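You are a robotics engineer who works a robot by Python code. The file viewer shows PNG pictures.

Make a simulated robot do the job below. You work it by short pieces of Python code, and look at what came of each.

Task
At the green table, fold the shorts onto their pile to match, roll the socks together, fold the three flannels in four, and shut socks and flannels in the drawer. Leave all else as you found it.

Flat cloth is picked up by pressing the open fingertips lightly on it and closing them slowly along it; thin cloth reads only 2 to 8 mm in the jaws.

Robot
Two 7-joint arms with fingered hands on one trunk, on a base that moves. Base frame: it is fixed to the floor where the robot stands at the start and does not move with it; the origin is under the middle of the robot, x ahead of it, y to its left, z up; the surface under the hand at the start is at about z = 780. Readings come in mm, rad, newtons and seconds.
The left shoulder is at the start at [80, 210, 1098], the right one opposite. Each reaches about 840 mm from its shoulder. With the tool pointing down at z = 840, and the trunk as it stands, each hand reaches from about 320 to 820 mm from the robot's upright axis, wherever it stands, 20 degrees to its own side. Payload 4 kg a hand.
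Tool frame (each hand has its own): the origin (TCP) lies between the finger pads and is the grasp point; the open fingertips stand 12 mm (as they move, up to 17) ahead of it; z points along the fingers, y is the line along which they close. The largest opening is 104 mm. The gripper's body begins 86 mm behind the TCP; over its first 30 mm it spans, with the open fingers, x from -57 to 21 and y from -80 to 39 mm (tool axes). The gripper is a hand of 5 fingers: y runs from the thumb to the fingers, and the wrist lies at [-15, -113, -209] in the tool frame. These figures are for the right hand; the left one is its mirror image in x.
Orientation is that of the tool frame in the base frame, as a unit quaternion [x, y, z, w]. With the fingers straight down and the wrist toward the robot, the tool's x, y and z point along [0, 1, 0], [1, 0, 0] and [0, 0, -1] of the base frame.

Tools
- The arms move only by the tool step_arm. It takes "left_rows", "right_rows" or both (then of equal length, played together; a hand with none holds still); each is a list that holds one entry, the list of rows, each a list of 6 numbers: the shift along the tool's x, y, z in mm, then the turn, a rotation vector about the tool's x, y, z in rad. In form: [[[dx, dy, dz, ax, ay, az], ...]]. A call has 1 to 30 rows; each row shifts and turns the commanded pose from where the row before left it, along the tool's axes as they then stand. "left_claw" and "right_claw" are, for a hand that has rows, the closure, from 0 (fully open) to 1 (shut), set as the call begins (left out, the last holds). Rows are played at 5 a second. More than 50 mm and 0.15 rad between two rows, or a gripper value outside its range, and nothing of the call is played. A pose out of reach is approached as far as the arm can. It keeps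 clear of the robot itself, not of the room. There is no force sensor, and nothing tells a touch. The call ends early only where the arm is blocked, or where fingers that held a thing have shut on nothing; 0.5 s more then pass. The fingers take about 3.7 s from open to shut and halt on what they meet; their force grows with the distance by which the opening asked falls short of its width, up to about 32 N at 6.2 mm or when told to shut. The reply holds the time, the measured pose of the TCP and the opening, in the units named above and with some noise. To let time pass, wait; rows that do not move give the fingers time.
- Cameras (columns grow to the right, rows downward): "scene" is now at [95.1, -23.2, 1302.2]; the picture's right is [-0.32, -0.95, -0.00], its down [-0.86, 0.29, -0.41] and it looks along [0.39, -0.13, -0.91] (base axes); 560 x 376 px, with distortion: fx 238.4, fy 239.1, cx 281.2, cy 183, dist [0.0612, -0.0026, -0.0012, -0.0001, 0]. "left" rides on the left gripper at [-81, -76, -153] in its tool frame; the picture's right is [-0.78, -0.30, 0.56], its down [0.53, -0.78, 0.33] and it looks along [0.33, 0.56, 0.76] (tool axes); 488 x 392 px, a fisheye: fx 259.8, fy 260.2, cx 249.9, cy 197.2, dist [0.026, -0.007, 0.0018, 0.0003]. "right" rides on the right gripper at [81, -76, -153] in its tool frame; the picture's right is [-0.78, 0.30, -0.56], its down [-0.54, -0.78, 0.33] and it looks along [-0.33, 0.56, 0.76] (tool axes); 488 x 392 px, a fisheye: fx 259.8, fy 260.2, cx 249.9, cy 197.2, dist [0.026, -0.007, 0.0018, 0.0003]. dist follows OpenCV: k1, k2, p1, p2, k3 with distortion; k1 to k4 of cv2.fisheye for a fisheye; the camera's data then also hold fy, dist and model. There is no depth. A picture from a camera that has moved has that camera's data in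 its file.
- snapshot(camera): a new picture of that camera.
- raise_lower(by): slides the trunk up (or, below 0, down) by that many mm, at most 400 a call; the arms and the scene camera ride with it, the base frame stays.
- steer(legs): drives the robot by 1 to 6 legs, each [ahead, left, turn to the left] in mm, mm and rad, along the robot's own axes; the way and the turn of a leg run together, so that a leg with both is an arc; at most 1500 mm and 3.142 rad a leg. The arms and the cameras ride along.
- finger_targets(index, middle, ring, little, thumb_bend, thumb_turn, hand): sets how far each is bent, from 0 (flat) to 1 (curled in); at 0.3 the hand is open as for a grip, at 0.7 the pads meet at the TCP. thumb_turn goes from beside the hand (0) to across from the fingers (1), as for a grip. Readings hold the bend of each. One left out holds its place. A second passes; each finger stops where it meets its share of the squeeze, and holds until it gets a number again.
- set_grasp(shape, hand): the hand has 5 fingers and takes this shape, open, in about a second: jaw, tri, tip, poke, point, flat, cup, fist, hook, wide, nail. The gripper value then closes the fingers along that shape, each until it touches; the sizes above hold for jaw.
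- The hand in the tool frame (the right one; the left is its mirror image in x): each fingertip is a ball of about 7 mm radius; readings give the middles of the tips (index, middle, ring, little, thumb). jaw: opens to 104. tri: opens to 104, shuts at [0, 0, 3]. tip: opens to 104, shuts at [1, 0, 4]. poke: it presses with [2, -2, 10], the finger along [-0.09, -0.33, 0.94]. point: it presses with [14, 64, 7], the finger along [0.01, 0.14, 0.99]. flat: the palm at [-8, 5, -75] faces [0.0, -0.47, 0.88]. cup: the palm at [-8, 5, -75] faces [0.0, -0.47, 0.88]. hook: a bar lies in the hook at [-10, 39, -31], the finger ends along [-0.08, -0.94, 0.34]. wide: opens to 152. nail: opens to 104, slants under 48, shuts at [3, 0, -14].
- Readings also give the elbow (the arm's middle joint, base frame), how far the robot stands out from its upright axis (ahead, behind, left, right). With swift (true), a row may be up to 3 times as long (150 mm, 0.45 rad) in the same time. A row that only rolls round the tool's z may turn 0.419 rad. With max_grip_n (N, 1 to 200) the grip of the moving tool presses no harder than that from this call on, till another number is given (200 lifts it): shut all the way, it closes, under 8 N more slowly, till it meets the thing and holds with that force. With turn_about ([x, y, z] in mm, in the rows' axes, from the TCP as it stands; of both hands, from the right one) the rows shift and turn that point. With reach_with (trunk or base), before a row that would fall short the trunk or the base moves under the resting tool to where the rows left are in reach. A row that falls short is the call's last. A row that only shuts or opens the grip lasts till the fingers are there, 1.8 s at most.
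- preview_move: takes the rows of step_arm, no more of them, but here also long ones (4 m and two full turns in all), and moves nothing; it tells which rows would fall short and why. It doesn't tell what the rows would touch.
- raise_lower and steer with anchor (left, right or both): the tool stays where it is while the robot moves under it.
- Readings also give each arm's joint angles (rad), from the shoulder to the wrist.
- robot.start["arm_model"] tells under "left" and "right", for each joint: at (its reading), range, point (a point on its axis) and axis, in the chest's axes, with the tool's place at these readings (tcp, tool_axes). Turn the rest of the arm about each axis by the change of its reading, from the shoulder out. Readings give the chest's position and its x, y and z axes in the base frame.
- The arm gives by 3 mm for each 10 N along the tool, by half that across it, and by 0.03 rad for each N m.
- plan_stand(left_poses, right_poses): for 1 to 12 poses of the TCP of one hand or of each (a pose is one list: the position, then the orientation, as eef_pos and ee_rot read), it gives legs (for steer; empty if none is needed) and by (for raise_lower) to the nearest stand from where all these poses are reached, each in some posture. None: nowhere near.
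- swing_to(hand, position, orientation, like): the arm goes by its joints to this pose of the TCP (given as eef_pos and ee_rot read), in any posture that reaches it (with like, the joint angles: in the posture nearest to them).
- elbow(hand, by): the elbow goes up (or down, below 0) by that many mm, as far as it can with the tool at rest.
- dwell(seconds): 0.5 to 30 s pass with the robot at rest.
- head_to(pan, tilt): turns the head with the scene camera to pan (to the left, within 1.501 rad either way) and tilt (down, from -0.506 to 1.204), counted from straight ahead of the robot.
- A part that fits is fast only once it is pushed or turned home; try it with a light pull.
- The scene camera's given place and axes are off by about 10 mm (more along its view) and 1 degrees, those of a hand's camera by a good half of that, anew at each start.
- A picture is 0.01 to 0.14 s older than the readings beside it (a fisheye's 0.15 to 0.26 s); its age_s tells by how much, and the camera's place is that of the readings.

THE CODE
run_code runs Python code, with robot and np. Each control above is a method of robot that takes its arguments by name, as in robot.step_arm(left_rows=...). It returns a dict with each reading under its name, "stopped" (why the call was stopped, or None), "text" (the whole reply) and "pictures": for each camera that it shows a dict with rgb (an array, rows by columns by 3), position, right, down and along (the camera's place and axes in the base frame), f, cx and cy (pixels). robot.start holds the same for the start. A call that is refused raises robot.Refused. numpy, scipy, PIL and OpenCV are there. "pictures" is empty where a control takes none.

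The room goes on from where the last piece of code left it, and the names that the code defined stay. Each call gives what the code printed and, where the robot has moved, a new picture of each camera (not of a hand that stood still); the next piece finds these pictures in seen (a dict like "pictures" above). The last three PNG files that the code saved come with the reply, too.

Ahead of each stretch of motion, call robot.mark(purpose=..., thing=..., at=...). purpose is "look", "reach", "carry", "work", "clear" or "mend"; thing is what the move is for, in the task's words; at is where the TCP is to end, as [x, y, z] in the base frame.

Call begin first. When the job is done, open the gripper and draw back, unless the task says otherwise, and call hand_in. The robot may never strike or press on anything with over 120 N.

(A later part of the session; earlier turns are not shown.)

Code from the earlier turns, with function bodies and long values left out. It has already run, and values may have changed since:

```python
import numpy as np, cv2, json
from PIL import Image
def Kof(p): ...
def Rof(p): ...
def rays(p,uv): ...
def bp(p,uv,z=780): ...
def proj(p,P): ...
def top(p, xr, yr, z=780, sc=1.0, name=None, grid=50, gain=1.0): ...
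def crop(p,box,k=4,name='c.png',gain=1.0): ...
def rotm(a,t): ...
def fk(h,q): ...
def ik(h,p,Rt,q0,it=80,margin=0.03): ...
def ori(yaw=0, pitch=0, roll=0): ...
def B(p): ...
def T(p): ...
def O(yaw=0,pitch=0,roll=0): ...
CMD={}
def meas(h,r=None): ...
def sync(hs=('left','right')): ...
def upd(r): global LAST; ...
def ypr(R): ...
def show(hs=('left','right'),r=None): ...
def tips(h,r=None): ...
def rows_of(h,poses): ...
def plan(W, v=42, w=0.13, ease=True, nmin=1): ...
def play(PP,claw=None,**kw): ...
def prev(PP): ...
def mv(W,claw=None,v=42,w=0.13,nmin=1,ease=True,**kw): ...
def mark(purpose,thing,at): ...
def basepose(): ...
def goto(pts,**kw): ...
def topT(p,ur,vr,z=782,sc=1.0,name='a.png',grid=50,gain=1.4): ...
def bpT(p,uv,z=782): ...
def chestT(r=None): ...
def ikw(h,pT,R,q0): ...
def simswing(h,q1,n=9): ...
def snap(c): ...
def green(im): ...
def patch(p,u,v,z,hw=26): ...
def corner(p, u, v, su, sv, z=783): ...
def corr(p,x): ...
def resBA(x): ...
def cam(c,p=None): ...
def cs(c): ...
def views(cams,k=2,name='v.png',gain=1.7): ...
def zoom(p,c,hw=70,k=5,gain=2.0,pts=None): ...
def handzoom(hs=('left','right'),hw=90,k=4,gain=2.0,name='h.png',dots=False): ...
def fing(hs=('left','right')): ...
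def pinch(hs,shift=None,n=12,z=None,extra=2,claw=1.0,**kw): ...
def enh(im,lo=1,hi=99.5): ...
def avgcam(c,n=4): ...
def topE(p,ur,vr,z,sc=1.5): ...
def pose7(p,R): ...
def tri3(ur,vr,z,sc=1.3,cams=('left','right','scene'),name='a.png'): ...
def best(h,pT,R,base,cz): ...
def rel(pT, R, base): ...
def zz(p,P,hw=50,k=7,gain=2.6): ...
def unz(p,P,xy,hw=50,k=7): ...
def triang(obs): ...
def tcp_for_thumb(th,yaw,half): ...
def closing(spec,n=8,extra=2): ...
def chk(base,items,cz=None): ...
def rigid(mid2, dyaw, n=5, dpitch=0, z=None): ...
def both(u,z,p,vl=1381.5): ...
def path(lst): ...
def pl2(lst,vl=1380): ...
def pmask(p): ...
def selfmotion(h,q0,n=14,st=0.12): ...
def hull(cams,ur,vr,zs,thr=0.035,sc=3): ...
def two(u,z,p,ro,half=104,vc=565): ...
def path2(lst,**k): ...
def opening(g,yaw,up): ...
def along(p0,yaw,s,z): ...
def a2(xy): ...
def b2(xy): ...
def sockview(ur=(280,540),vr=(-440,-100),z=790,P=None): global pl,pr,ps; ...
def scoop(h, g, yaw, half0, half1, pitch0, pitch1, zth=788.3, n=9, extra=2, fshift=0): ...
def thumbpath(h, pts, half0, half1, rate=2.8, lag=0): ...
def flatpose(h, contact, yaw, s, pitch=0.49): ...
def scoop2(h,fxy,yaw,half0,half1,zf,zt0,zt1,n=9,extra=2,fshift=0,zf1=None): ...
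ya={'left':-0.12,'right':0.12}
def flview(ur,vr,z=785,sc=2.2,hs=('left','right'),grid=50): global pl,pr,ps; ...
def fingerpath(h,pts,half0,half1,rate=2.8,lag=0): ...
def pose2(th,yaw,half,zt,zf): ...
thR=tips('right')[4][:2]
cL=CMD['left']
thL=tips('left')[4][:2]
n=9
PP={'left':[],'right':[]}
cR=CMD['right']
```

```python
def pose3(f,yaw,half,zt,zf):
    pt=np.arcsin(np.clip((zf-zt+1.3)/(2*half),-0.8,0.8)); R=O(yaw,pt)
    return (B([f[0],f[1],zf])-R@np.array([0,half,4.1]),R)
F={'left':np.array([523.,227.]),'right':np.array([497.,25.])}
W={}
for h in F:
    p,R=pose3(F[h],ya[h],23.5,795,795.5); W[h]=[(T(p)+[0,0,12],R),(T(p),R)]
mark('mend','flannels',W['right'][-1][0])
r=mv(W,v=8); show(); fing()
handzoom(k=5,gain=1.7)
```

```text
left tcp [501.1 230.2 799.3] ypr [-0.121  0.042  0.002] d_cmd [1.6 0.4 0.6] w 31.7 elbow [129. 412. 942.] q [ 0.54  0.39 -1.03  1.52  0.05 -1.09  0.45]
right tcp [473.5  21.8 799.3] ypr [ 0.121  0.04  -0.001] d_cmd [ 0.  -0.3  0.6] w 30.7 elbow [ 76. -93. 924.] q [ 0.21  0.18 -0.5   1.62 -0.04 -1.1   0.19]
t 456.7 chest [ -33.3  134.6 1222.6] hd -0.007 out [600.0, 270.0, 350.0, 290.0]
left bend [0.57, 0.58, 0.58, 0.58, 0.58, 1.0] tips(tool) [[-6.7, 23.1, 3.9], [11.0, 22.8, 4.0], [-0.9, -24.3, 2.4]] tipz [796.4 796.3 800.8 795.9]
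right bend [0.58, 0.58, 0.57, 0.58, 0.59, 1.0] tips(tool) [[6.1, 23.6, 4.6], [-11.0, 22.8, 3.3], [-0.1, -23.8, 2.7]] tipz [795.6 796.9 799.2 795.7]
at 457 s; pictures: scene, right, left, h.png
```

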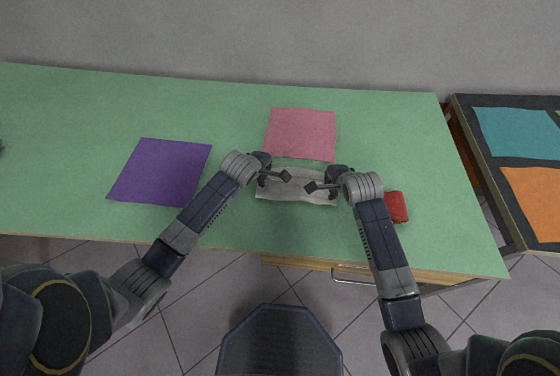

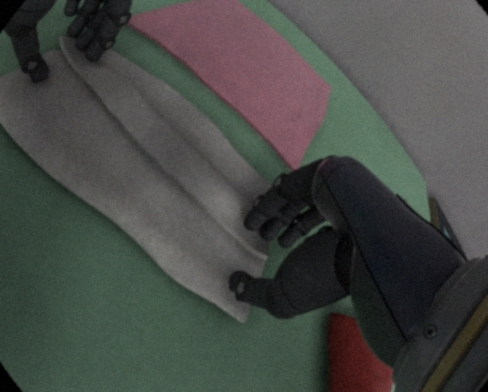

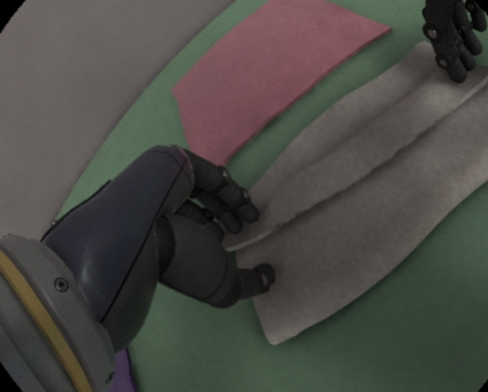

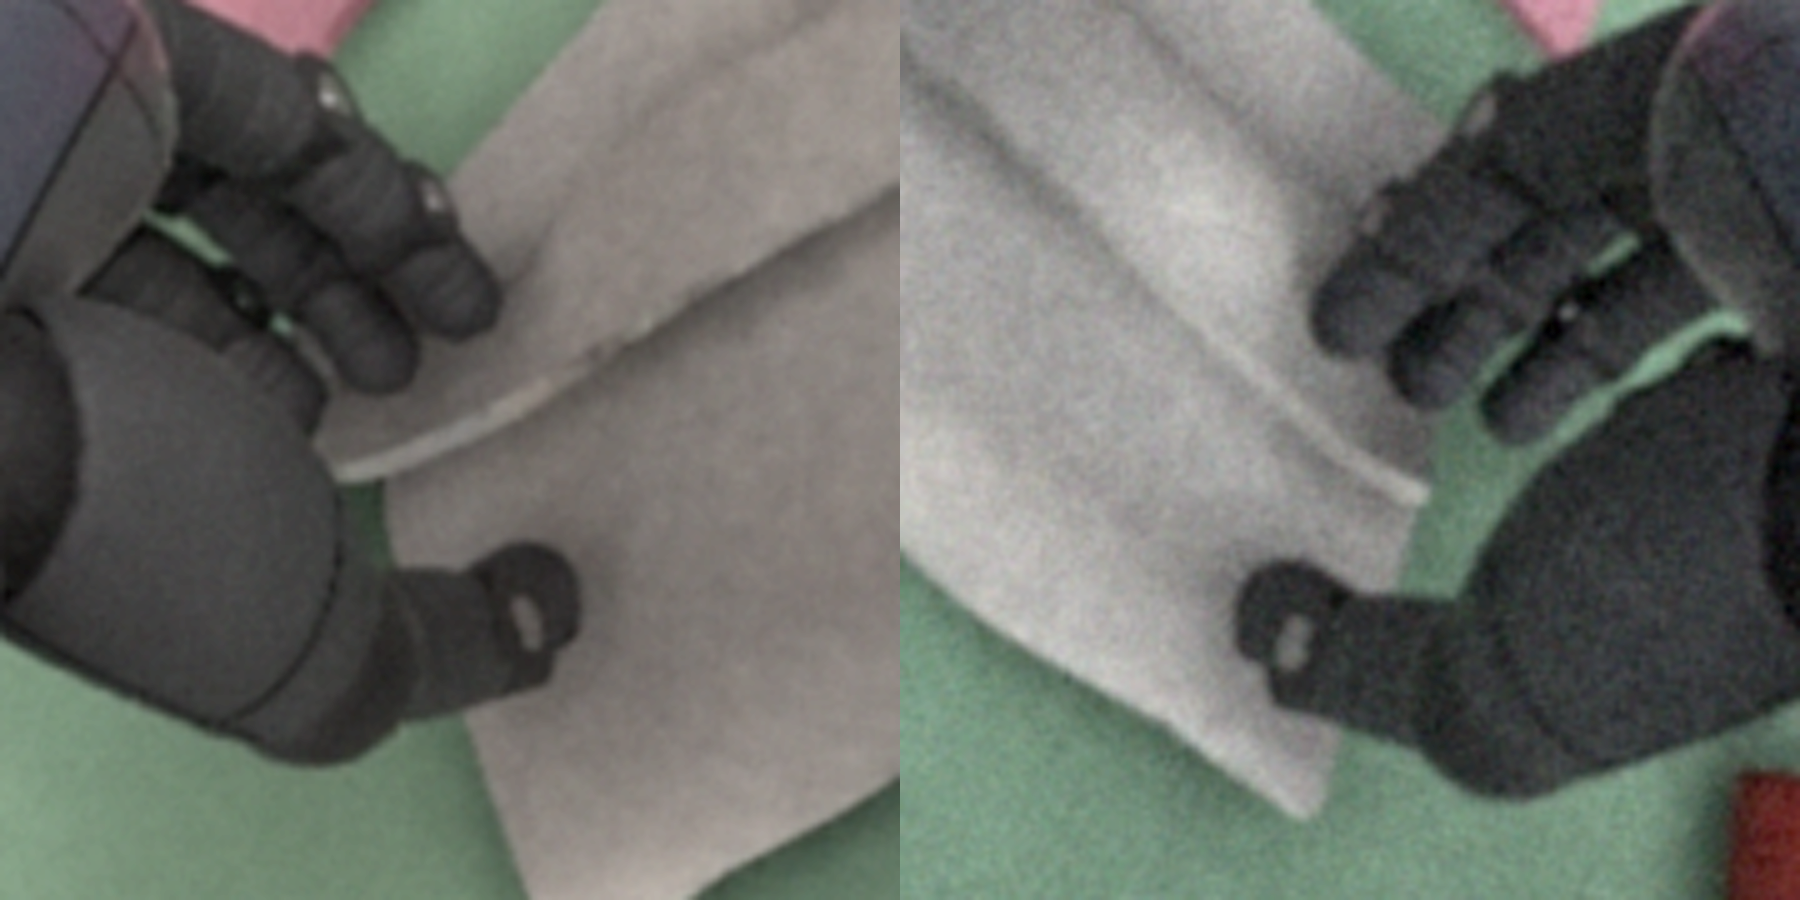

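```python
n=9
PP={h:[pose3(F[h],ya[h],max(7.5,23.5-2.8*(i+0.5)),np.interp(i,[0,3,6],[795.3,795.5,795.5]),795.8) for i in range(n)] for h in F}
mark('mend','flannels',T(PP['right'][-1][0]))
r=play(PP,{'left':1,'right':1}); show(); fing()
handzoom(k=5,gain=1.7)
```

```text
left tcp [516.3 227.5 800.5] ypr [-0.123  0.107  0.001] d_cmd [ 1.1 -0.5  1.4] w 0.0 elbow [130. 411. 942.] q [ 0.52  0.4  -1.03  1.49  0.02 -1.    0.47]
right tcp [488.9  24.2 800.2] ypr [ 0.123  0.108 -0.002] d_cmd [-0.3  0.1  1.1] w 0.0 elbow [ 76. -93. 924.] q [ 0.21  0.18 -0.5   1.59 -0.05 -1.    0.2 ]
t 459.0 chest [ -33.9  134.4 1222.5] hd -0.007 out [590.0, 270.0, 350.0, 290.0]
left bend [0.7, 0.7, 0.72, 0.72, 0.67, 1.0] tips(tool) [[-6.8, 5.4, 4.0], [12.2, 3.8, 4.7], [0.2, -10.0, 1.6]] tipz [797.1 796.2 799.8 797.8]
right bend [0.7, 0.71, 0.72, 0.72, 0.69, 1.0] tips(tool) [[5.8, 1.8, 3.0], [-9.9, 4.1, 4.5], [0.7, -10.6, 3.7]] tipz [797.4 796.2 799.1 795.4]
at 459 s; pictures: scene, right, left, h.png
```

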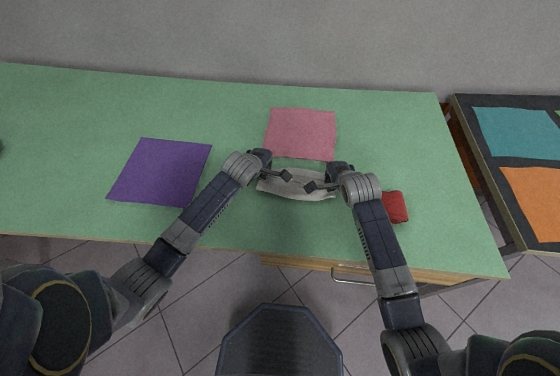

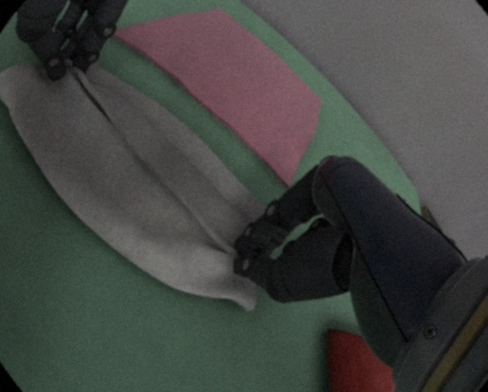

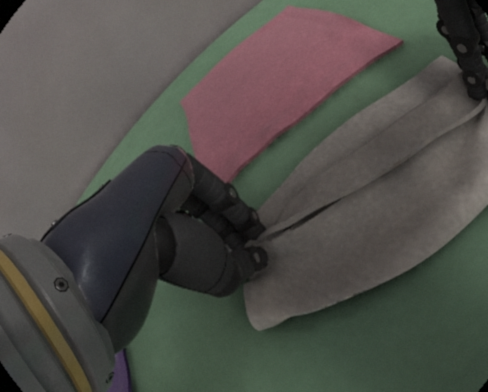

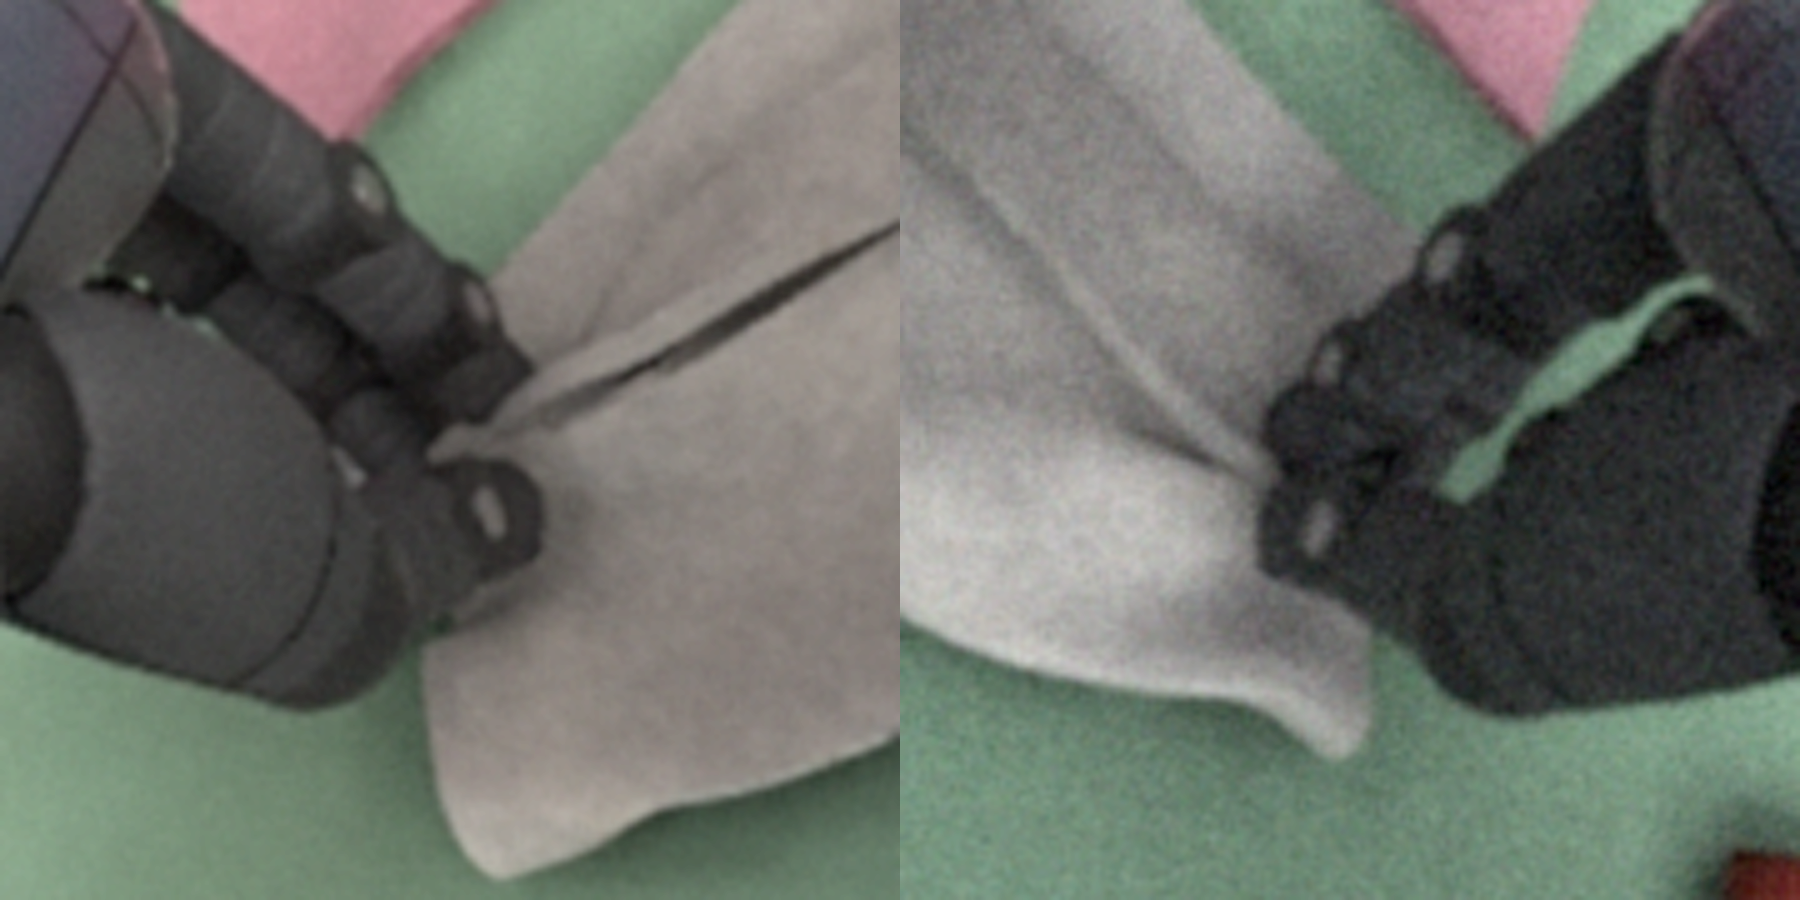

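```python
g={h:T(CMD[h][0]) for h in F}
W={h:[(g[h]+[3,0,14],O(ya[h],0.0)),(g[h]+[12,0,32],O(ya[h],-0.2))] for h in F}
mark('mend','flannels',W['right'][-1][0])
r=mv(W,v=9,w=0.08); show(); fing()
flview((380,620),(-30,290),z=788,sc=2.0); handzoom(k=5,gain=1.7)
```

```text
left tcp [528.1 228.3 829.8] ypr [-0.117 -0.201  0.004] d_cmd [ 0.9  0.3 -1.3] w 0.0 elbow [218. 417. 986.] q [ 0.32  0.71 -0.91  1.31  0.35 -1.36  0.46]
right tcp [501.5  24.3 830.6] ypr [ 0.114 -0.197 -0.001] d_cmd [ 0.4  0.3 -0.5] w 0.0 elbow [ 172. -107.  952.] q [ 0.15  0.51 -0.52  1.43  0.14 -1.44  0.25]
t 460.9 chest [ -31.6  134.5 1221.7] hd -0.007 out [620.0, 270.0, 360.0, 300.0]
left bend [0.69, 0.7, 0.72, 0.72, 0.68, 1.0] tips(tool) [[-6.3, 3.6, 4.9], [10.9, 2.9, 5.7], [0.7, -11.4, 3.3]] tipz [824.3 823.7 829.  828.8]
right bend [0.7, 0.72, 0.72, 0.72, 0.7, 1.0] tips(tool) [[7.2, 1.9, 3.8], [-11.4, -1.4, 3.3], [0.9, -10.6, 3.3]] tipz [826.5 827.7 829.5 829.4]
at 461 s; pictures: scene, right, left, a.png, h.png
```

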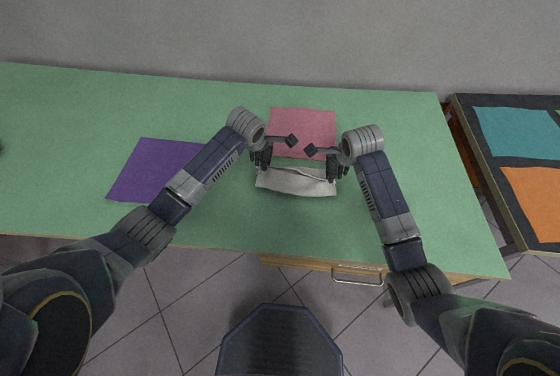

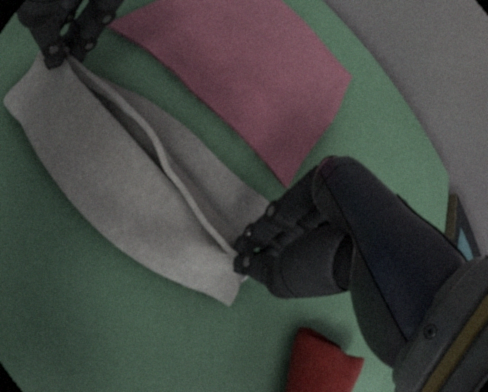

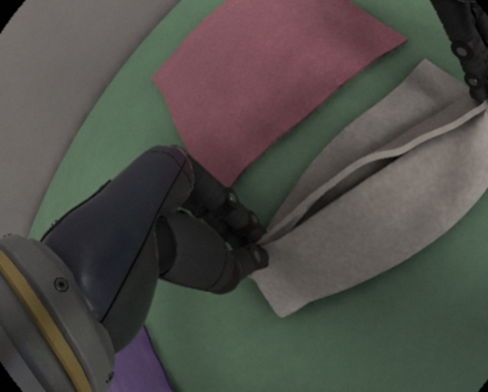

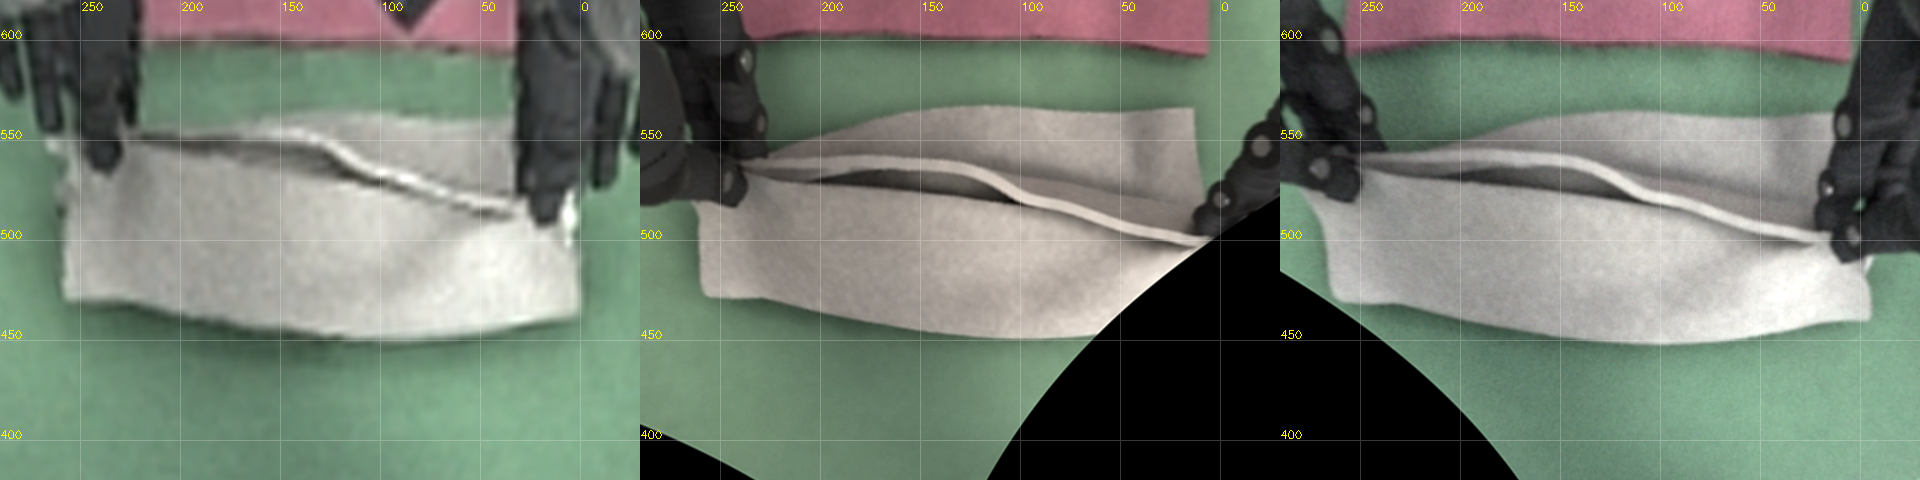

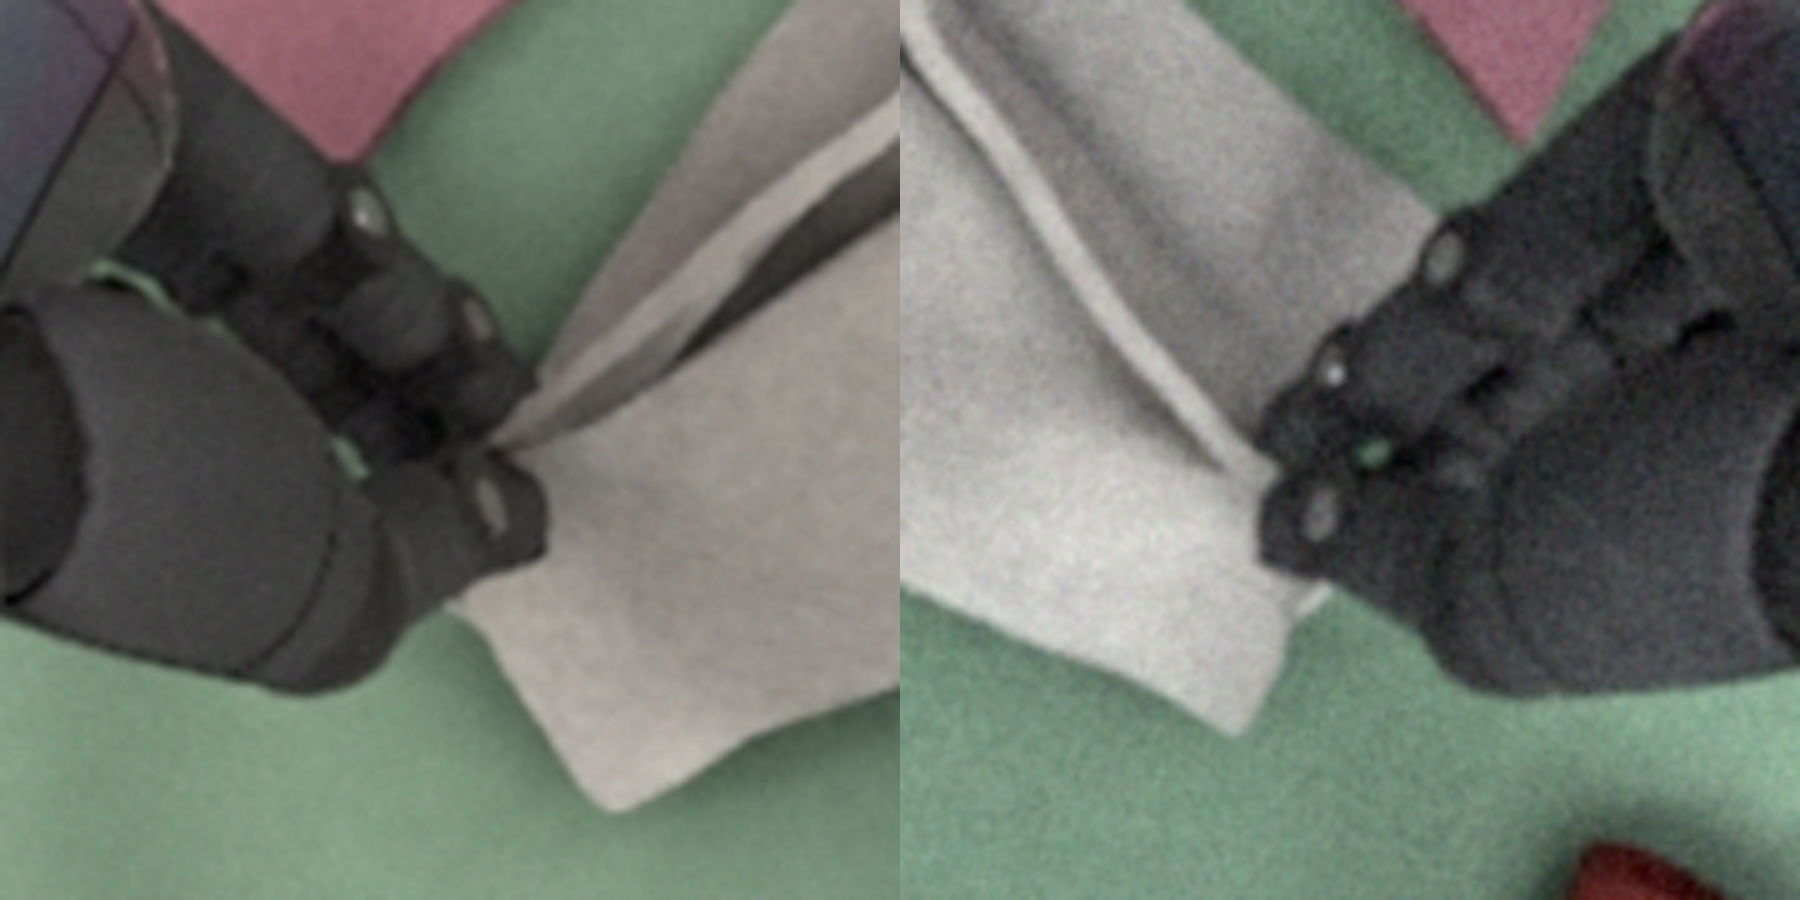

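```python
W={'left':[([536,229,826],O(ya['left'],-0.45)),([546,230,808],O(ya['left'],-0.66))],
   'right':[([526,27,829],O(ya['right'],-0.45)),([548,29,808],O(ya['right'],-0.66))]}
PP=plan(W,v=9,w=0.08)
if prev(PP):
    mark('mend','flannels',W['right'][-1][0])
    r=play(PP); show(); fing()
    flview((400,640),(-30,290),z=786,sc=2.0); handzoom(k=5,gain=1.7)
```

```text
every row is in reach
left tcp [547.7 230.  806.8] ypr [-0.116 -0.658  0.007] d_cmd [ 1.7  0.  -1.2] w 0.0 elbow [ 306.  351. 1071.] q [-0.02  1.09 -0.78  0.45  0.68 -1.44  0.22]
right tcp [548.8  28.5 806.5] ypr [ 0.12  -0.654  0.003] d_cmd [ 0.8 -0.5 -1.5] w 0.0 elbow [ 296.  -65. 1058.] q [-0.08  1.05 -0.43  0.44  0.37 -1.47  0.13]
t 463.8 chest [ -30.8  134.4 1222. ] hd -0.007 out [670.0, 270.0, 290.0, 280.0]
left bend [0.7, 0.71, 0.72, 0.72, 0.68, 1.0] tips(tool) [[-5.7, 4.1, 4.2], [11.0, 1.8, 4.5], [-0.4, -12.2, 3.3]] tipz [800.9 802.2 806.  811.6]
right bend [0.69, 0.71, 0.72, 0.72, 0.7, 1.0] tips(tool) [[7.2, 3.0, 3.9], [-11.8, 2.0, 4.9], [-0.6, -3.6, 1.8]] tipz [801.6 801.4 806.2 807.3]
at 464 s; pictures: scene, right, left, a.png, h.png
```

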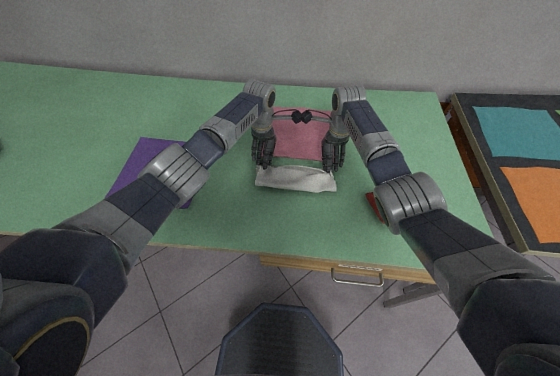

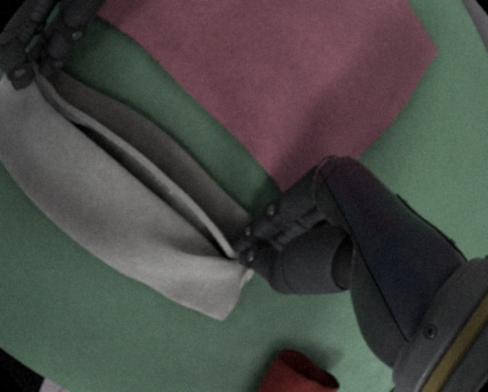

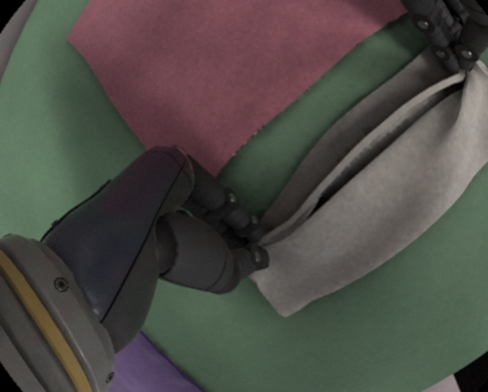

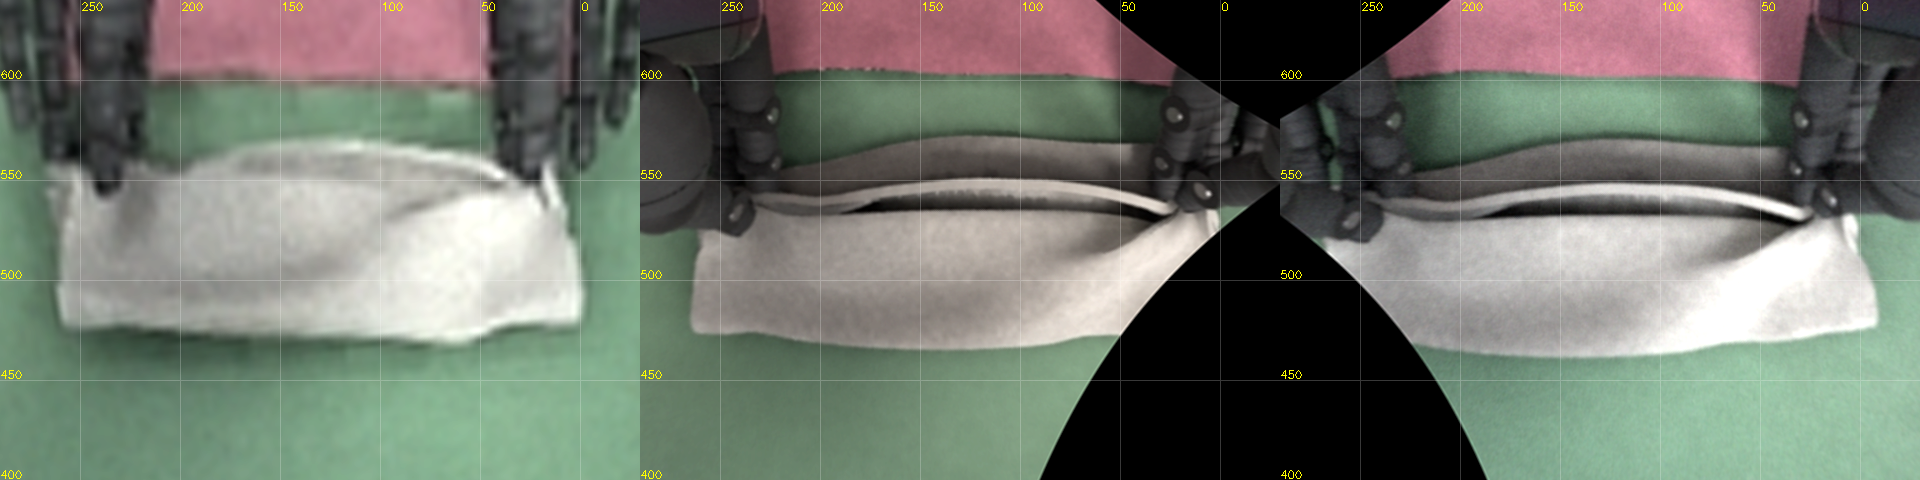

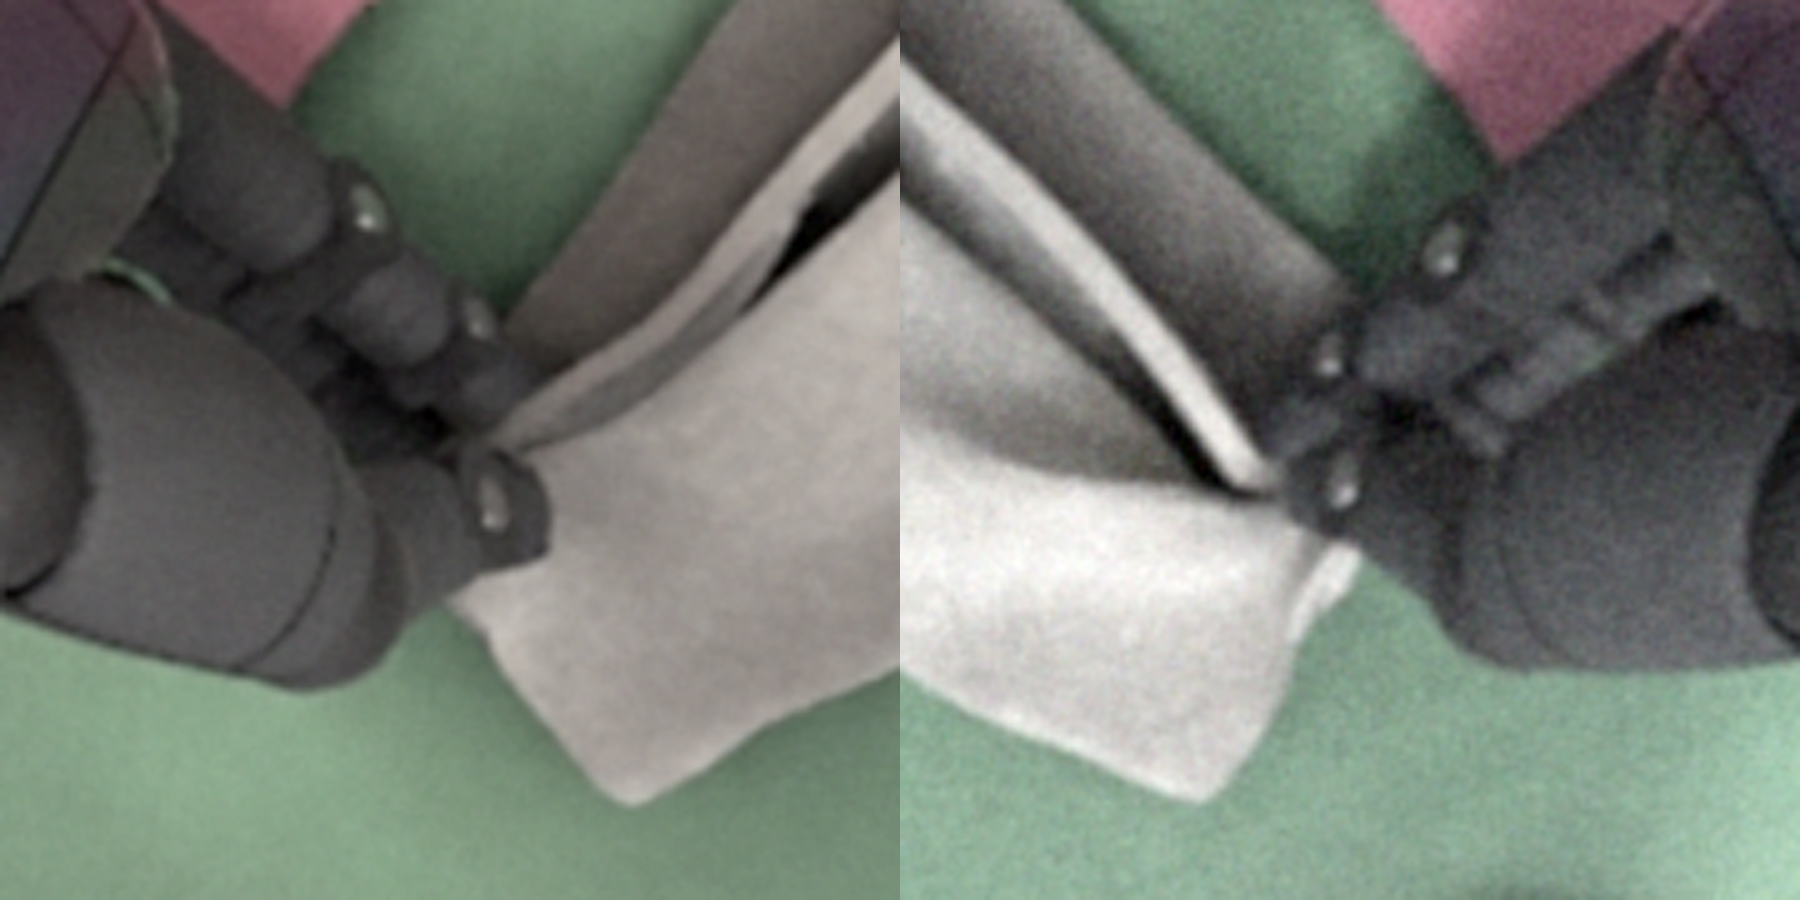

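```python
PP={}; n=10
for h in ('left','right'):
    f0_=T(CMD[h][0]+CMD[h][1]@[0,6,4]); pts=[]
    for i in range(n):
        s=(i+1)/n; pts.append((f0_+[np.interp(s,[0,0.2,0.65,1],[0,3,24,22]),0,np.interp(s,[0,0.55,1],[0,0,32])],ya[h],-0.66+0.62*s))
    PP[h]=fingerpath(h,pts,6,22,lag=1)
if prev(PP):
    mark('mend','flannels',T(PP['right'][-1][0]))
    r=play(PP,{'left':0.7,'right':0.7}); show(); fing()
    flview((400,640),(-30,290),z=788,sc=2.0); handzoom(k=5,gain=1.7)
```

```text
every row is in reach
left tcp [549.2 233.  836.8] ypr [-0.12  -0.042  0.003] d_cmd [ 0.6  0.6 -1.2] w 32.2 elbow [204. 425. 979.] q [ 0.39  0.66 -0.95  1.36  0.27 -1.21  0.47]
right tcp [550.4  25.9 836.3] ypr [ 0.118 -0.038  0.002] d_cmd [-0.2 -0.7 -1.7] w 30.9 elbow [ 180. -109.  956.] q [ 0.16  0.54 -0.53  1.36  0.12 -1.24  0.26]
t 466.5 chest [ -31.5  134.4 1222. ] hd -0.007 out [650.0, 270.0, 360.0, 300.0]
left bend [0.58, 0.58, 0.58, 0.58, 0.58, 1.0] tips(tool) [[-5.9, 23.3, 4.1], [11.4, 23.4, 4.0], [0.2, -24.1, 3.3]] tipz [831.7 831.9 836.1 834.5]
right bend [0.58, 0.58, 0.58, 0.58, 0.59, 1.0] tips(tool) [[6.2, 23.2, 3.7], [-11.0, 23.0, 4.7], [-0.7, -23.9, 2.5]] tipz [831.7 830.7 836.  834.7]
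at 466 s; pictures: scene, right, left, a.png, h.png
```

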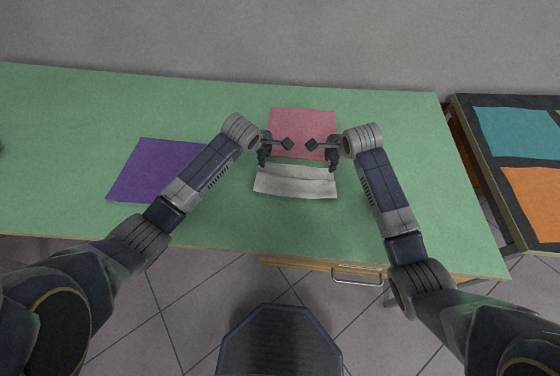

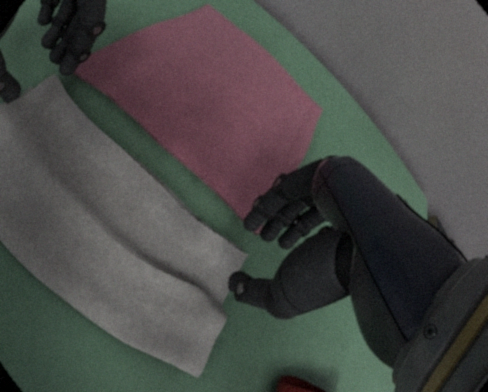

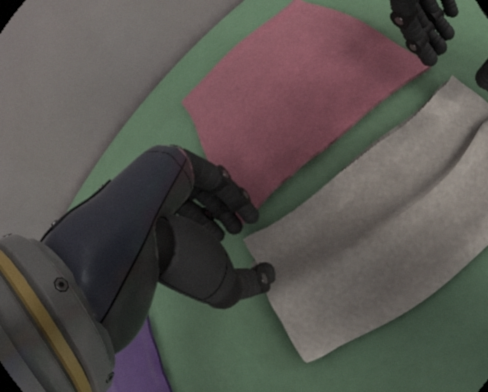

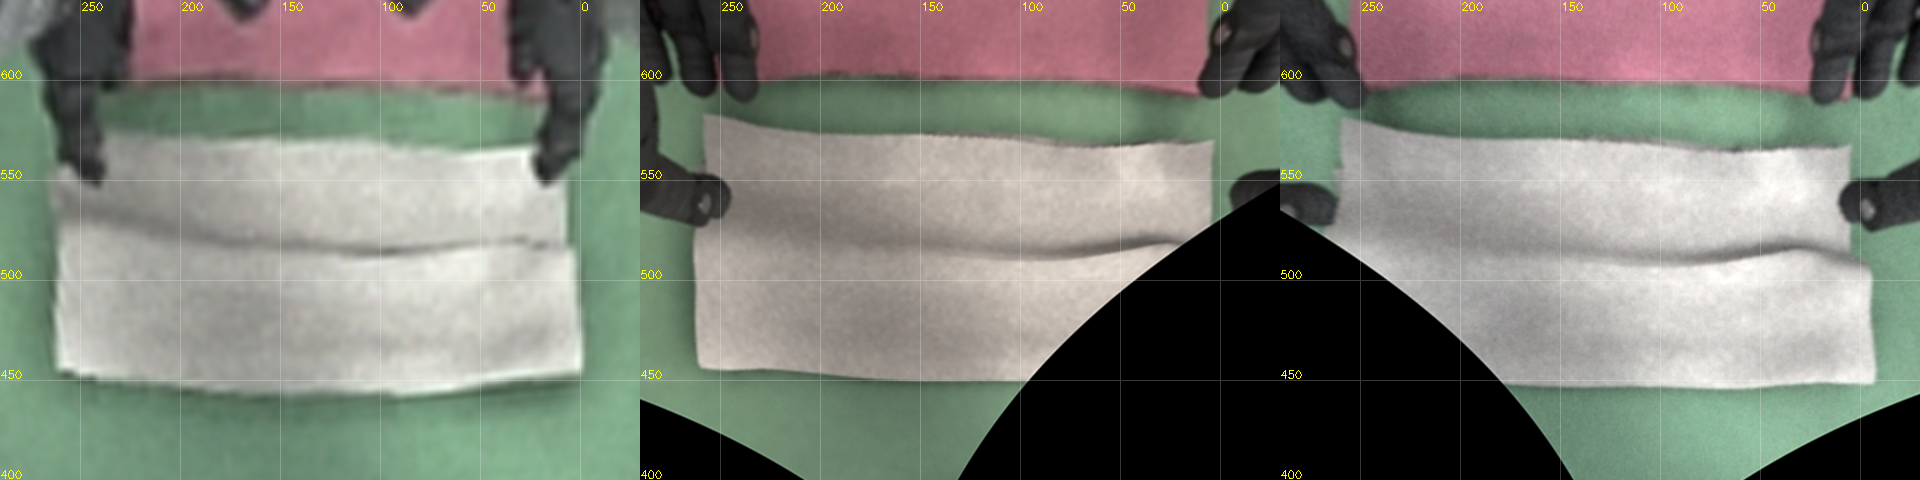

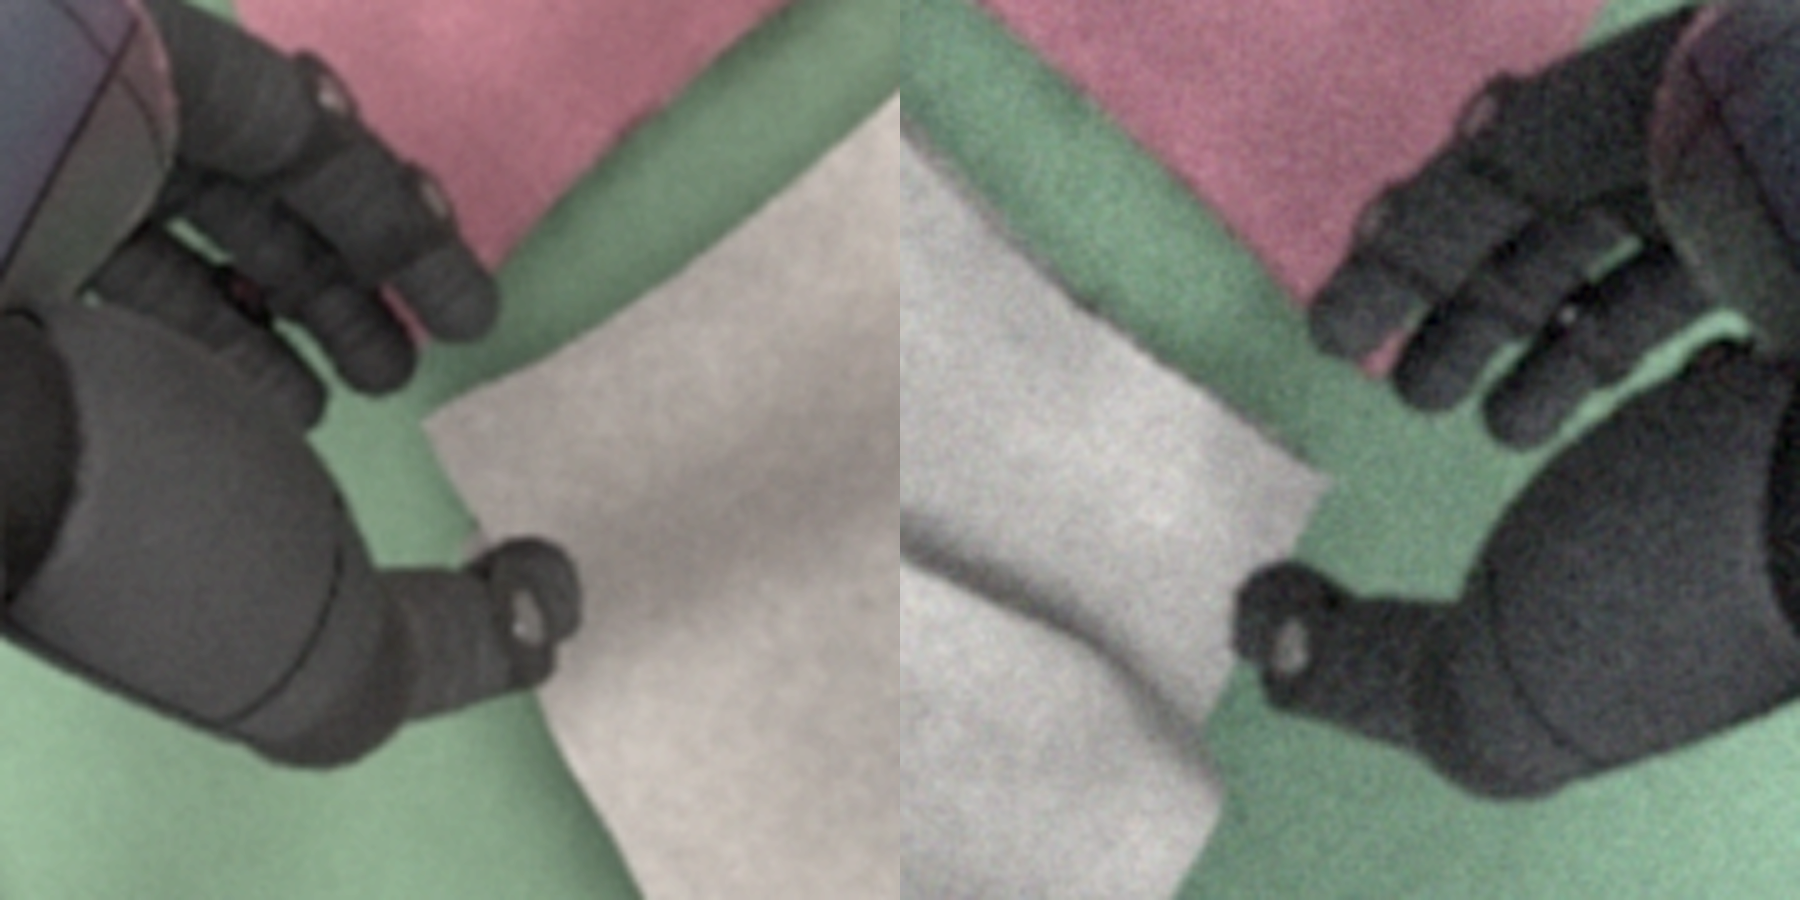

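```python
for bu,cz in ((-35,1222),(-100,1222),(-100,1150),(-140,1150),(-140,1100)):
    print('cz',cz); chk((bu,134,0),[('left',[258,352,785],O(0,0.9)),('left',[258,240,785],O(-0.1,0.9)),('left',[258,240,785],O(-0.1,0.7)),('left',[490,352,810],O(0,-0.5)),('left',[490,240,805],O(-0.1,-0.5))],cz)
```

```text
cz 1222
(-35, 134, 0)
   left [258, 352, 785] (0.3, 123, [-1.12, -0.86, -0.03, 1.57, -1.9, -1.29, 2.47], [-61.0, 561.0, 1040.0])
   left [258, 240, 785] None
   left [258, 240, 785] (0.42, 36, [-0.8, -0.73, -0.19, 1.74, -1.87, -0.9, 2.1], [-103.0, 502.0, 1011.0])
   left [490, 352, 810] (0.54, 312, [0.61, 0.88, -1.15, 1.16, 0.73, -1.47, 0.38], [217.0, 490.0, 1024.0])
   left [490, 240, 805] (0.56, 300, [0.34, 0.9, -1.15, 1.09, 0.73, -1.44, 0.52], [254.0, 439.0, 1029.0])
cz 1222
(-100, 134, 0)
   left [258, 352, 785] (0.48, 117, [-0.07, -0.67, 0.09, 1.56, -0.01, 0.65, 0.06], [-223.0, 357.0, 998.0])
   left [258, 240, 785] (0.44, 74, [-0.46, -0.58, -0.14, 1.53, -2.42, -0.76, 2.5], [-183.0, 428.0, 982.0])
   left [258, 240, 785] (0.41, 32, [0.35, -0.74, -0.31, 1.72, -0.5, 0.34, 0.22], [-227.0, 276.0, 1013.0])
   left [490, 352, 810] (0.66, 325, [0.4, 1.03, -1.07, 0.76, 0.82, -1.35, 0.27], [205.0, 459.0, 1060.0])
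   left [490, 240, 805] (0.65, 310, [0.14, 1.05, -1.07, 0.68, 0.83, -1.32, 0.36], [229.0, 399.0, 1066.0])
cz 1150
(-100, 134, 0)
   left [258, 352, 785] (0.34, 138, [-0.28, -0.81, 0.13, 1.86, 0.39, 0.51, -0.25], [-244.0, 406.0, 957.0])
   left [258, 240, 785] (0.48, 74, [-0.69, -0.67, -0.08, 1.83, -2.06, -0.76, 2.16], [-177.0, 475.0, 928.0])
   left [258, 240, 785] (0.29, 24, [0.39, -0.86, -0.36, 1.99, -1.0, 0.21, 0.67], [-245.0, 260.0, 968.0])
   left [490, 352, 810] (0.49, 340, [0.44, 1.12, -1.05, 0.9, 0.85, -1.51, 0.31], [212.0, 473.0, 1011.0])
   left [490, 240, 805] (0.52, 325, [0.19, 1.14, -1.05, 0.83, 0.85, -1.49, 0.41], [238.0, 414.0, 1016.0])
cz 1150
(-140, 134, 0)
   left [258, 352, 785] (0.41, 160, [-0.7, -0.74, 0.27, 1.82, 1.0, 0.58, -0.7], [-231.0, 480.0, 940.0])
   left [258, 240, 785] (0.45, 30, [0.4, -0.7, -0.36, 1.8, -0.52, 0.41, 0.24], [-255.0, 272.0, 932.0])
   left [258, 240, 785] (0.49, 46, [0.24, -0.66, -0.37, 1.95, 0.31, 0.02, -0.53], [-256.0, 304.0, 924.0])
   left [490, 352, 810] (0.56, 342, [0.29, 1.22, -1.01, 0.59, 0.89, -1.42, 0.2], [200.0, 442.0, 1037.0])
   left [490, 240, 805] (0.47, 325, [0.05, 1.24, -1.01, 0.5, 0.89, -1.39, 0.27], [217.0, 377.0, 1043.0])
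cz 1100
(-140, 134, 0)
   left [258, 352, 785] (0.37, 160, [-0.6, -0.78, 0.28, 2.01, 1.1, 0.44, -0.84], [-250.0, 469.0, 900.0])
   left [258, 240, 785] (0.41, 34, [0.34, -0.74, -0.38, 1.98, -0.57, 0.27, 0.29], [-267.0, 279.0, 891.0])
   left [258, 240, 785] (0.43, 31, [0.39, -0.72, -0.46, 2.12, 0.37, -0.14, -0.69], [-261.0, 273.0, 887.0])
   left [490, 352, 810] (0.48, 350, [0.31, 1.29, -1.0, 0.66, 0.91, -1.53, 0.22], [204.0, 449.0, 1006.0])
   left [490, 240, 805] (0.51, 334, [0.08, 1.31, -1.0, 0.57, 0.91, -1.5, 0.3], [223.0, 385.0, 1012.0])
at 466 s; pictures: none, as the robot has not moved
```

```python
pl=avgcam('left',8); pr=avgcam('right',8); ps=avgcam('scene',8)
a=zz(pl,[545,255,785],55,8,1.8); b=zz(pr,[530,5,785],55,8,2.2)
Image.fromarray(np.hstack([a,b])).save('h.png')
Image.fromarray(np.hstack([topE(pl,(430,610),(150,290),786,4.5),topE(pr,(430,610),(-30,110),786,4.5)])).save('a.png')
```

```text
at 466 s; pictures: h.png, a.png
```

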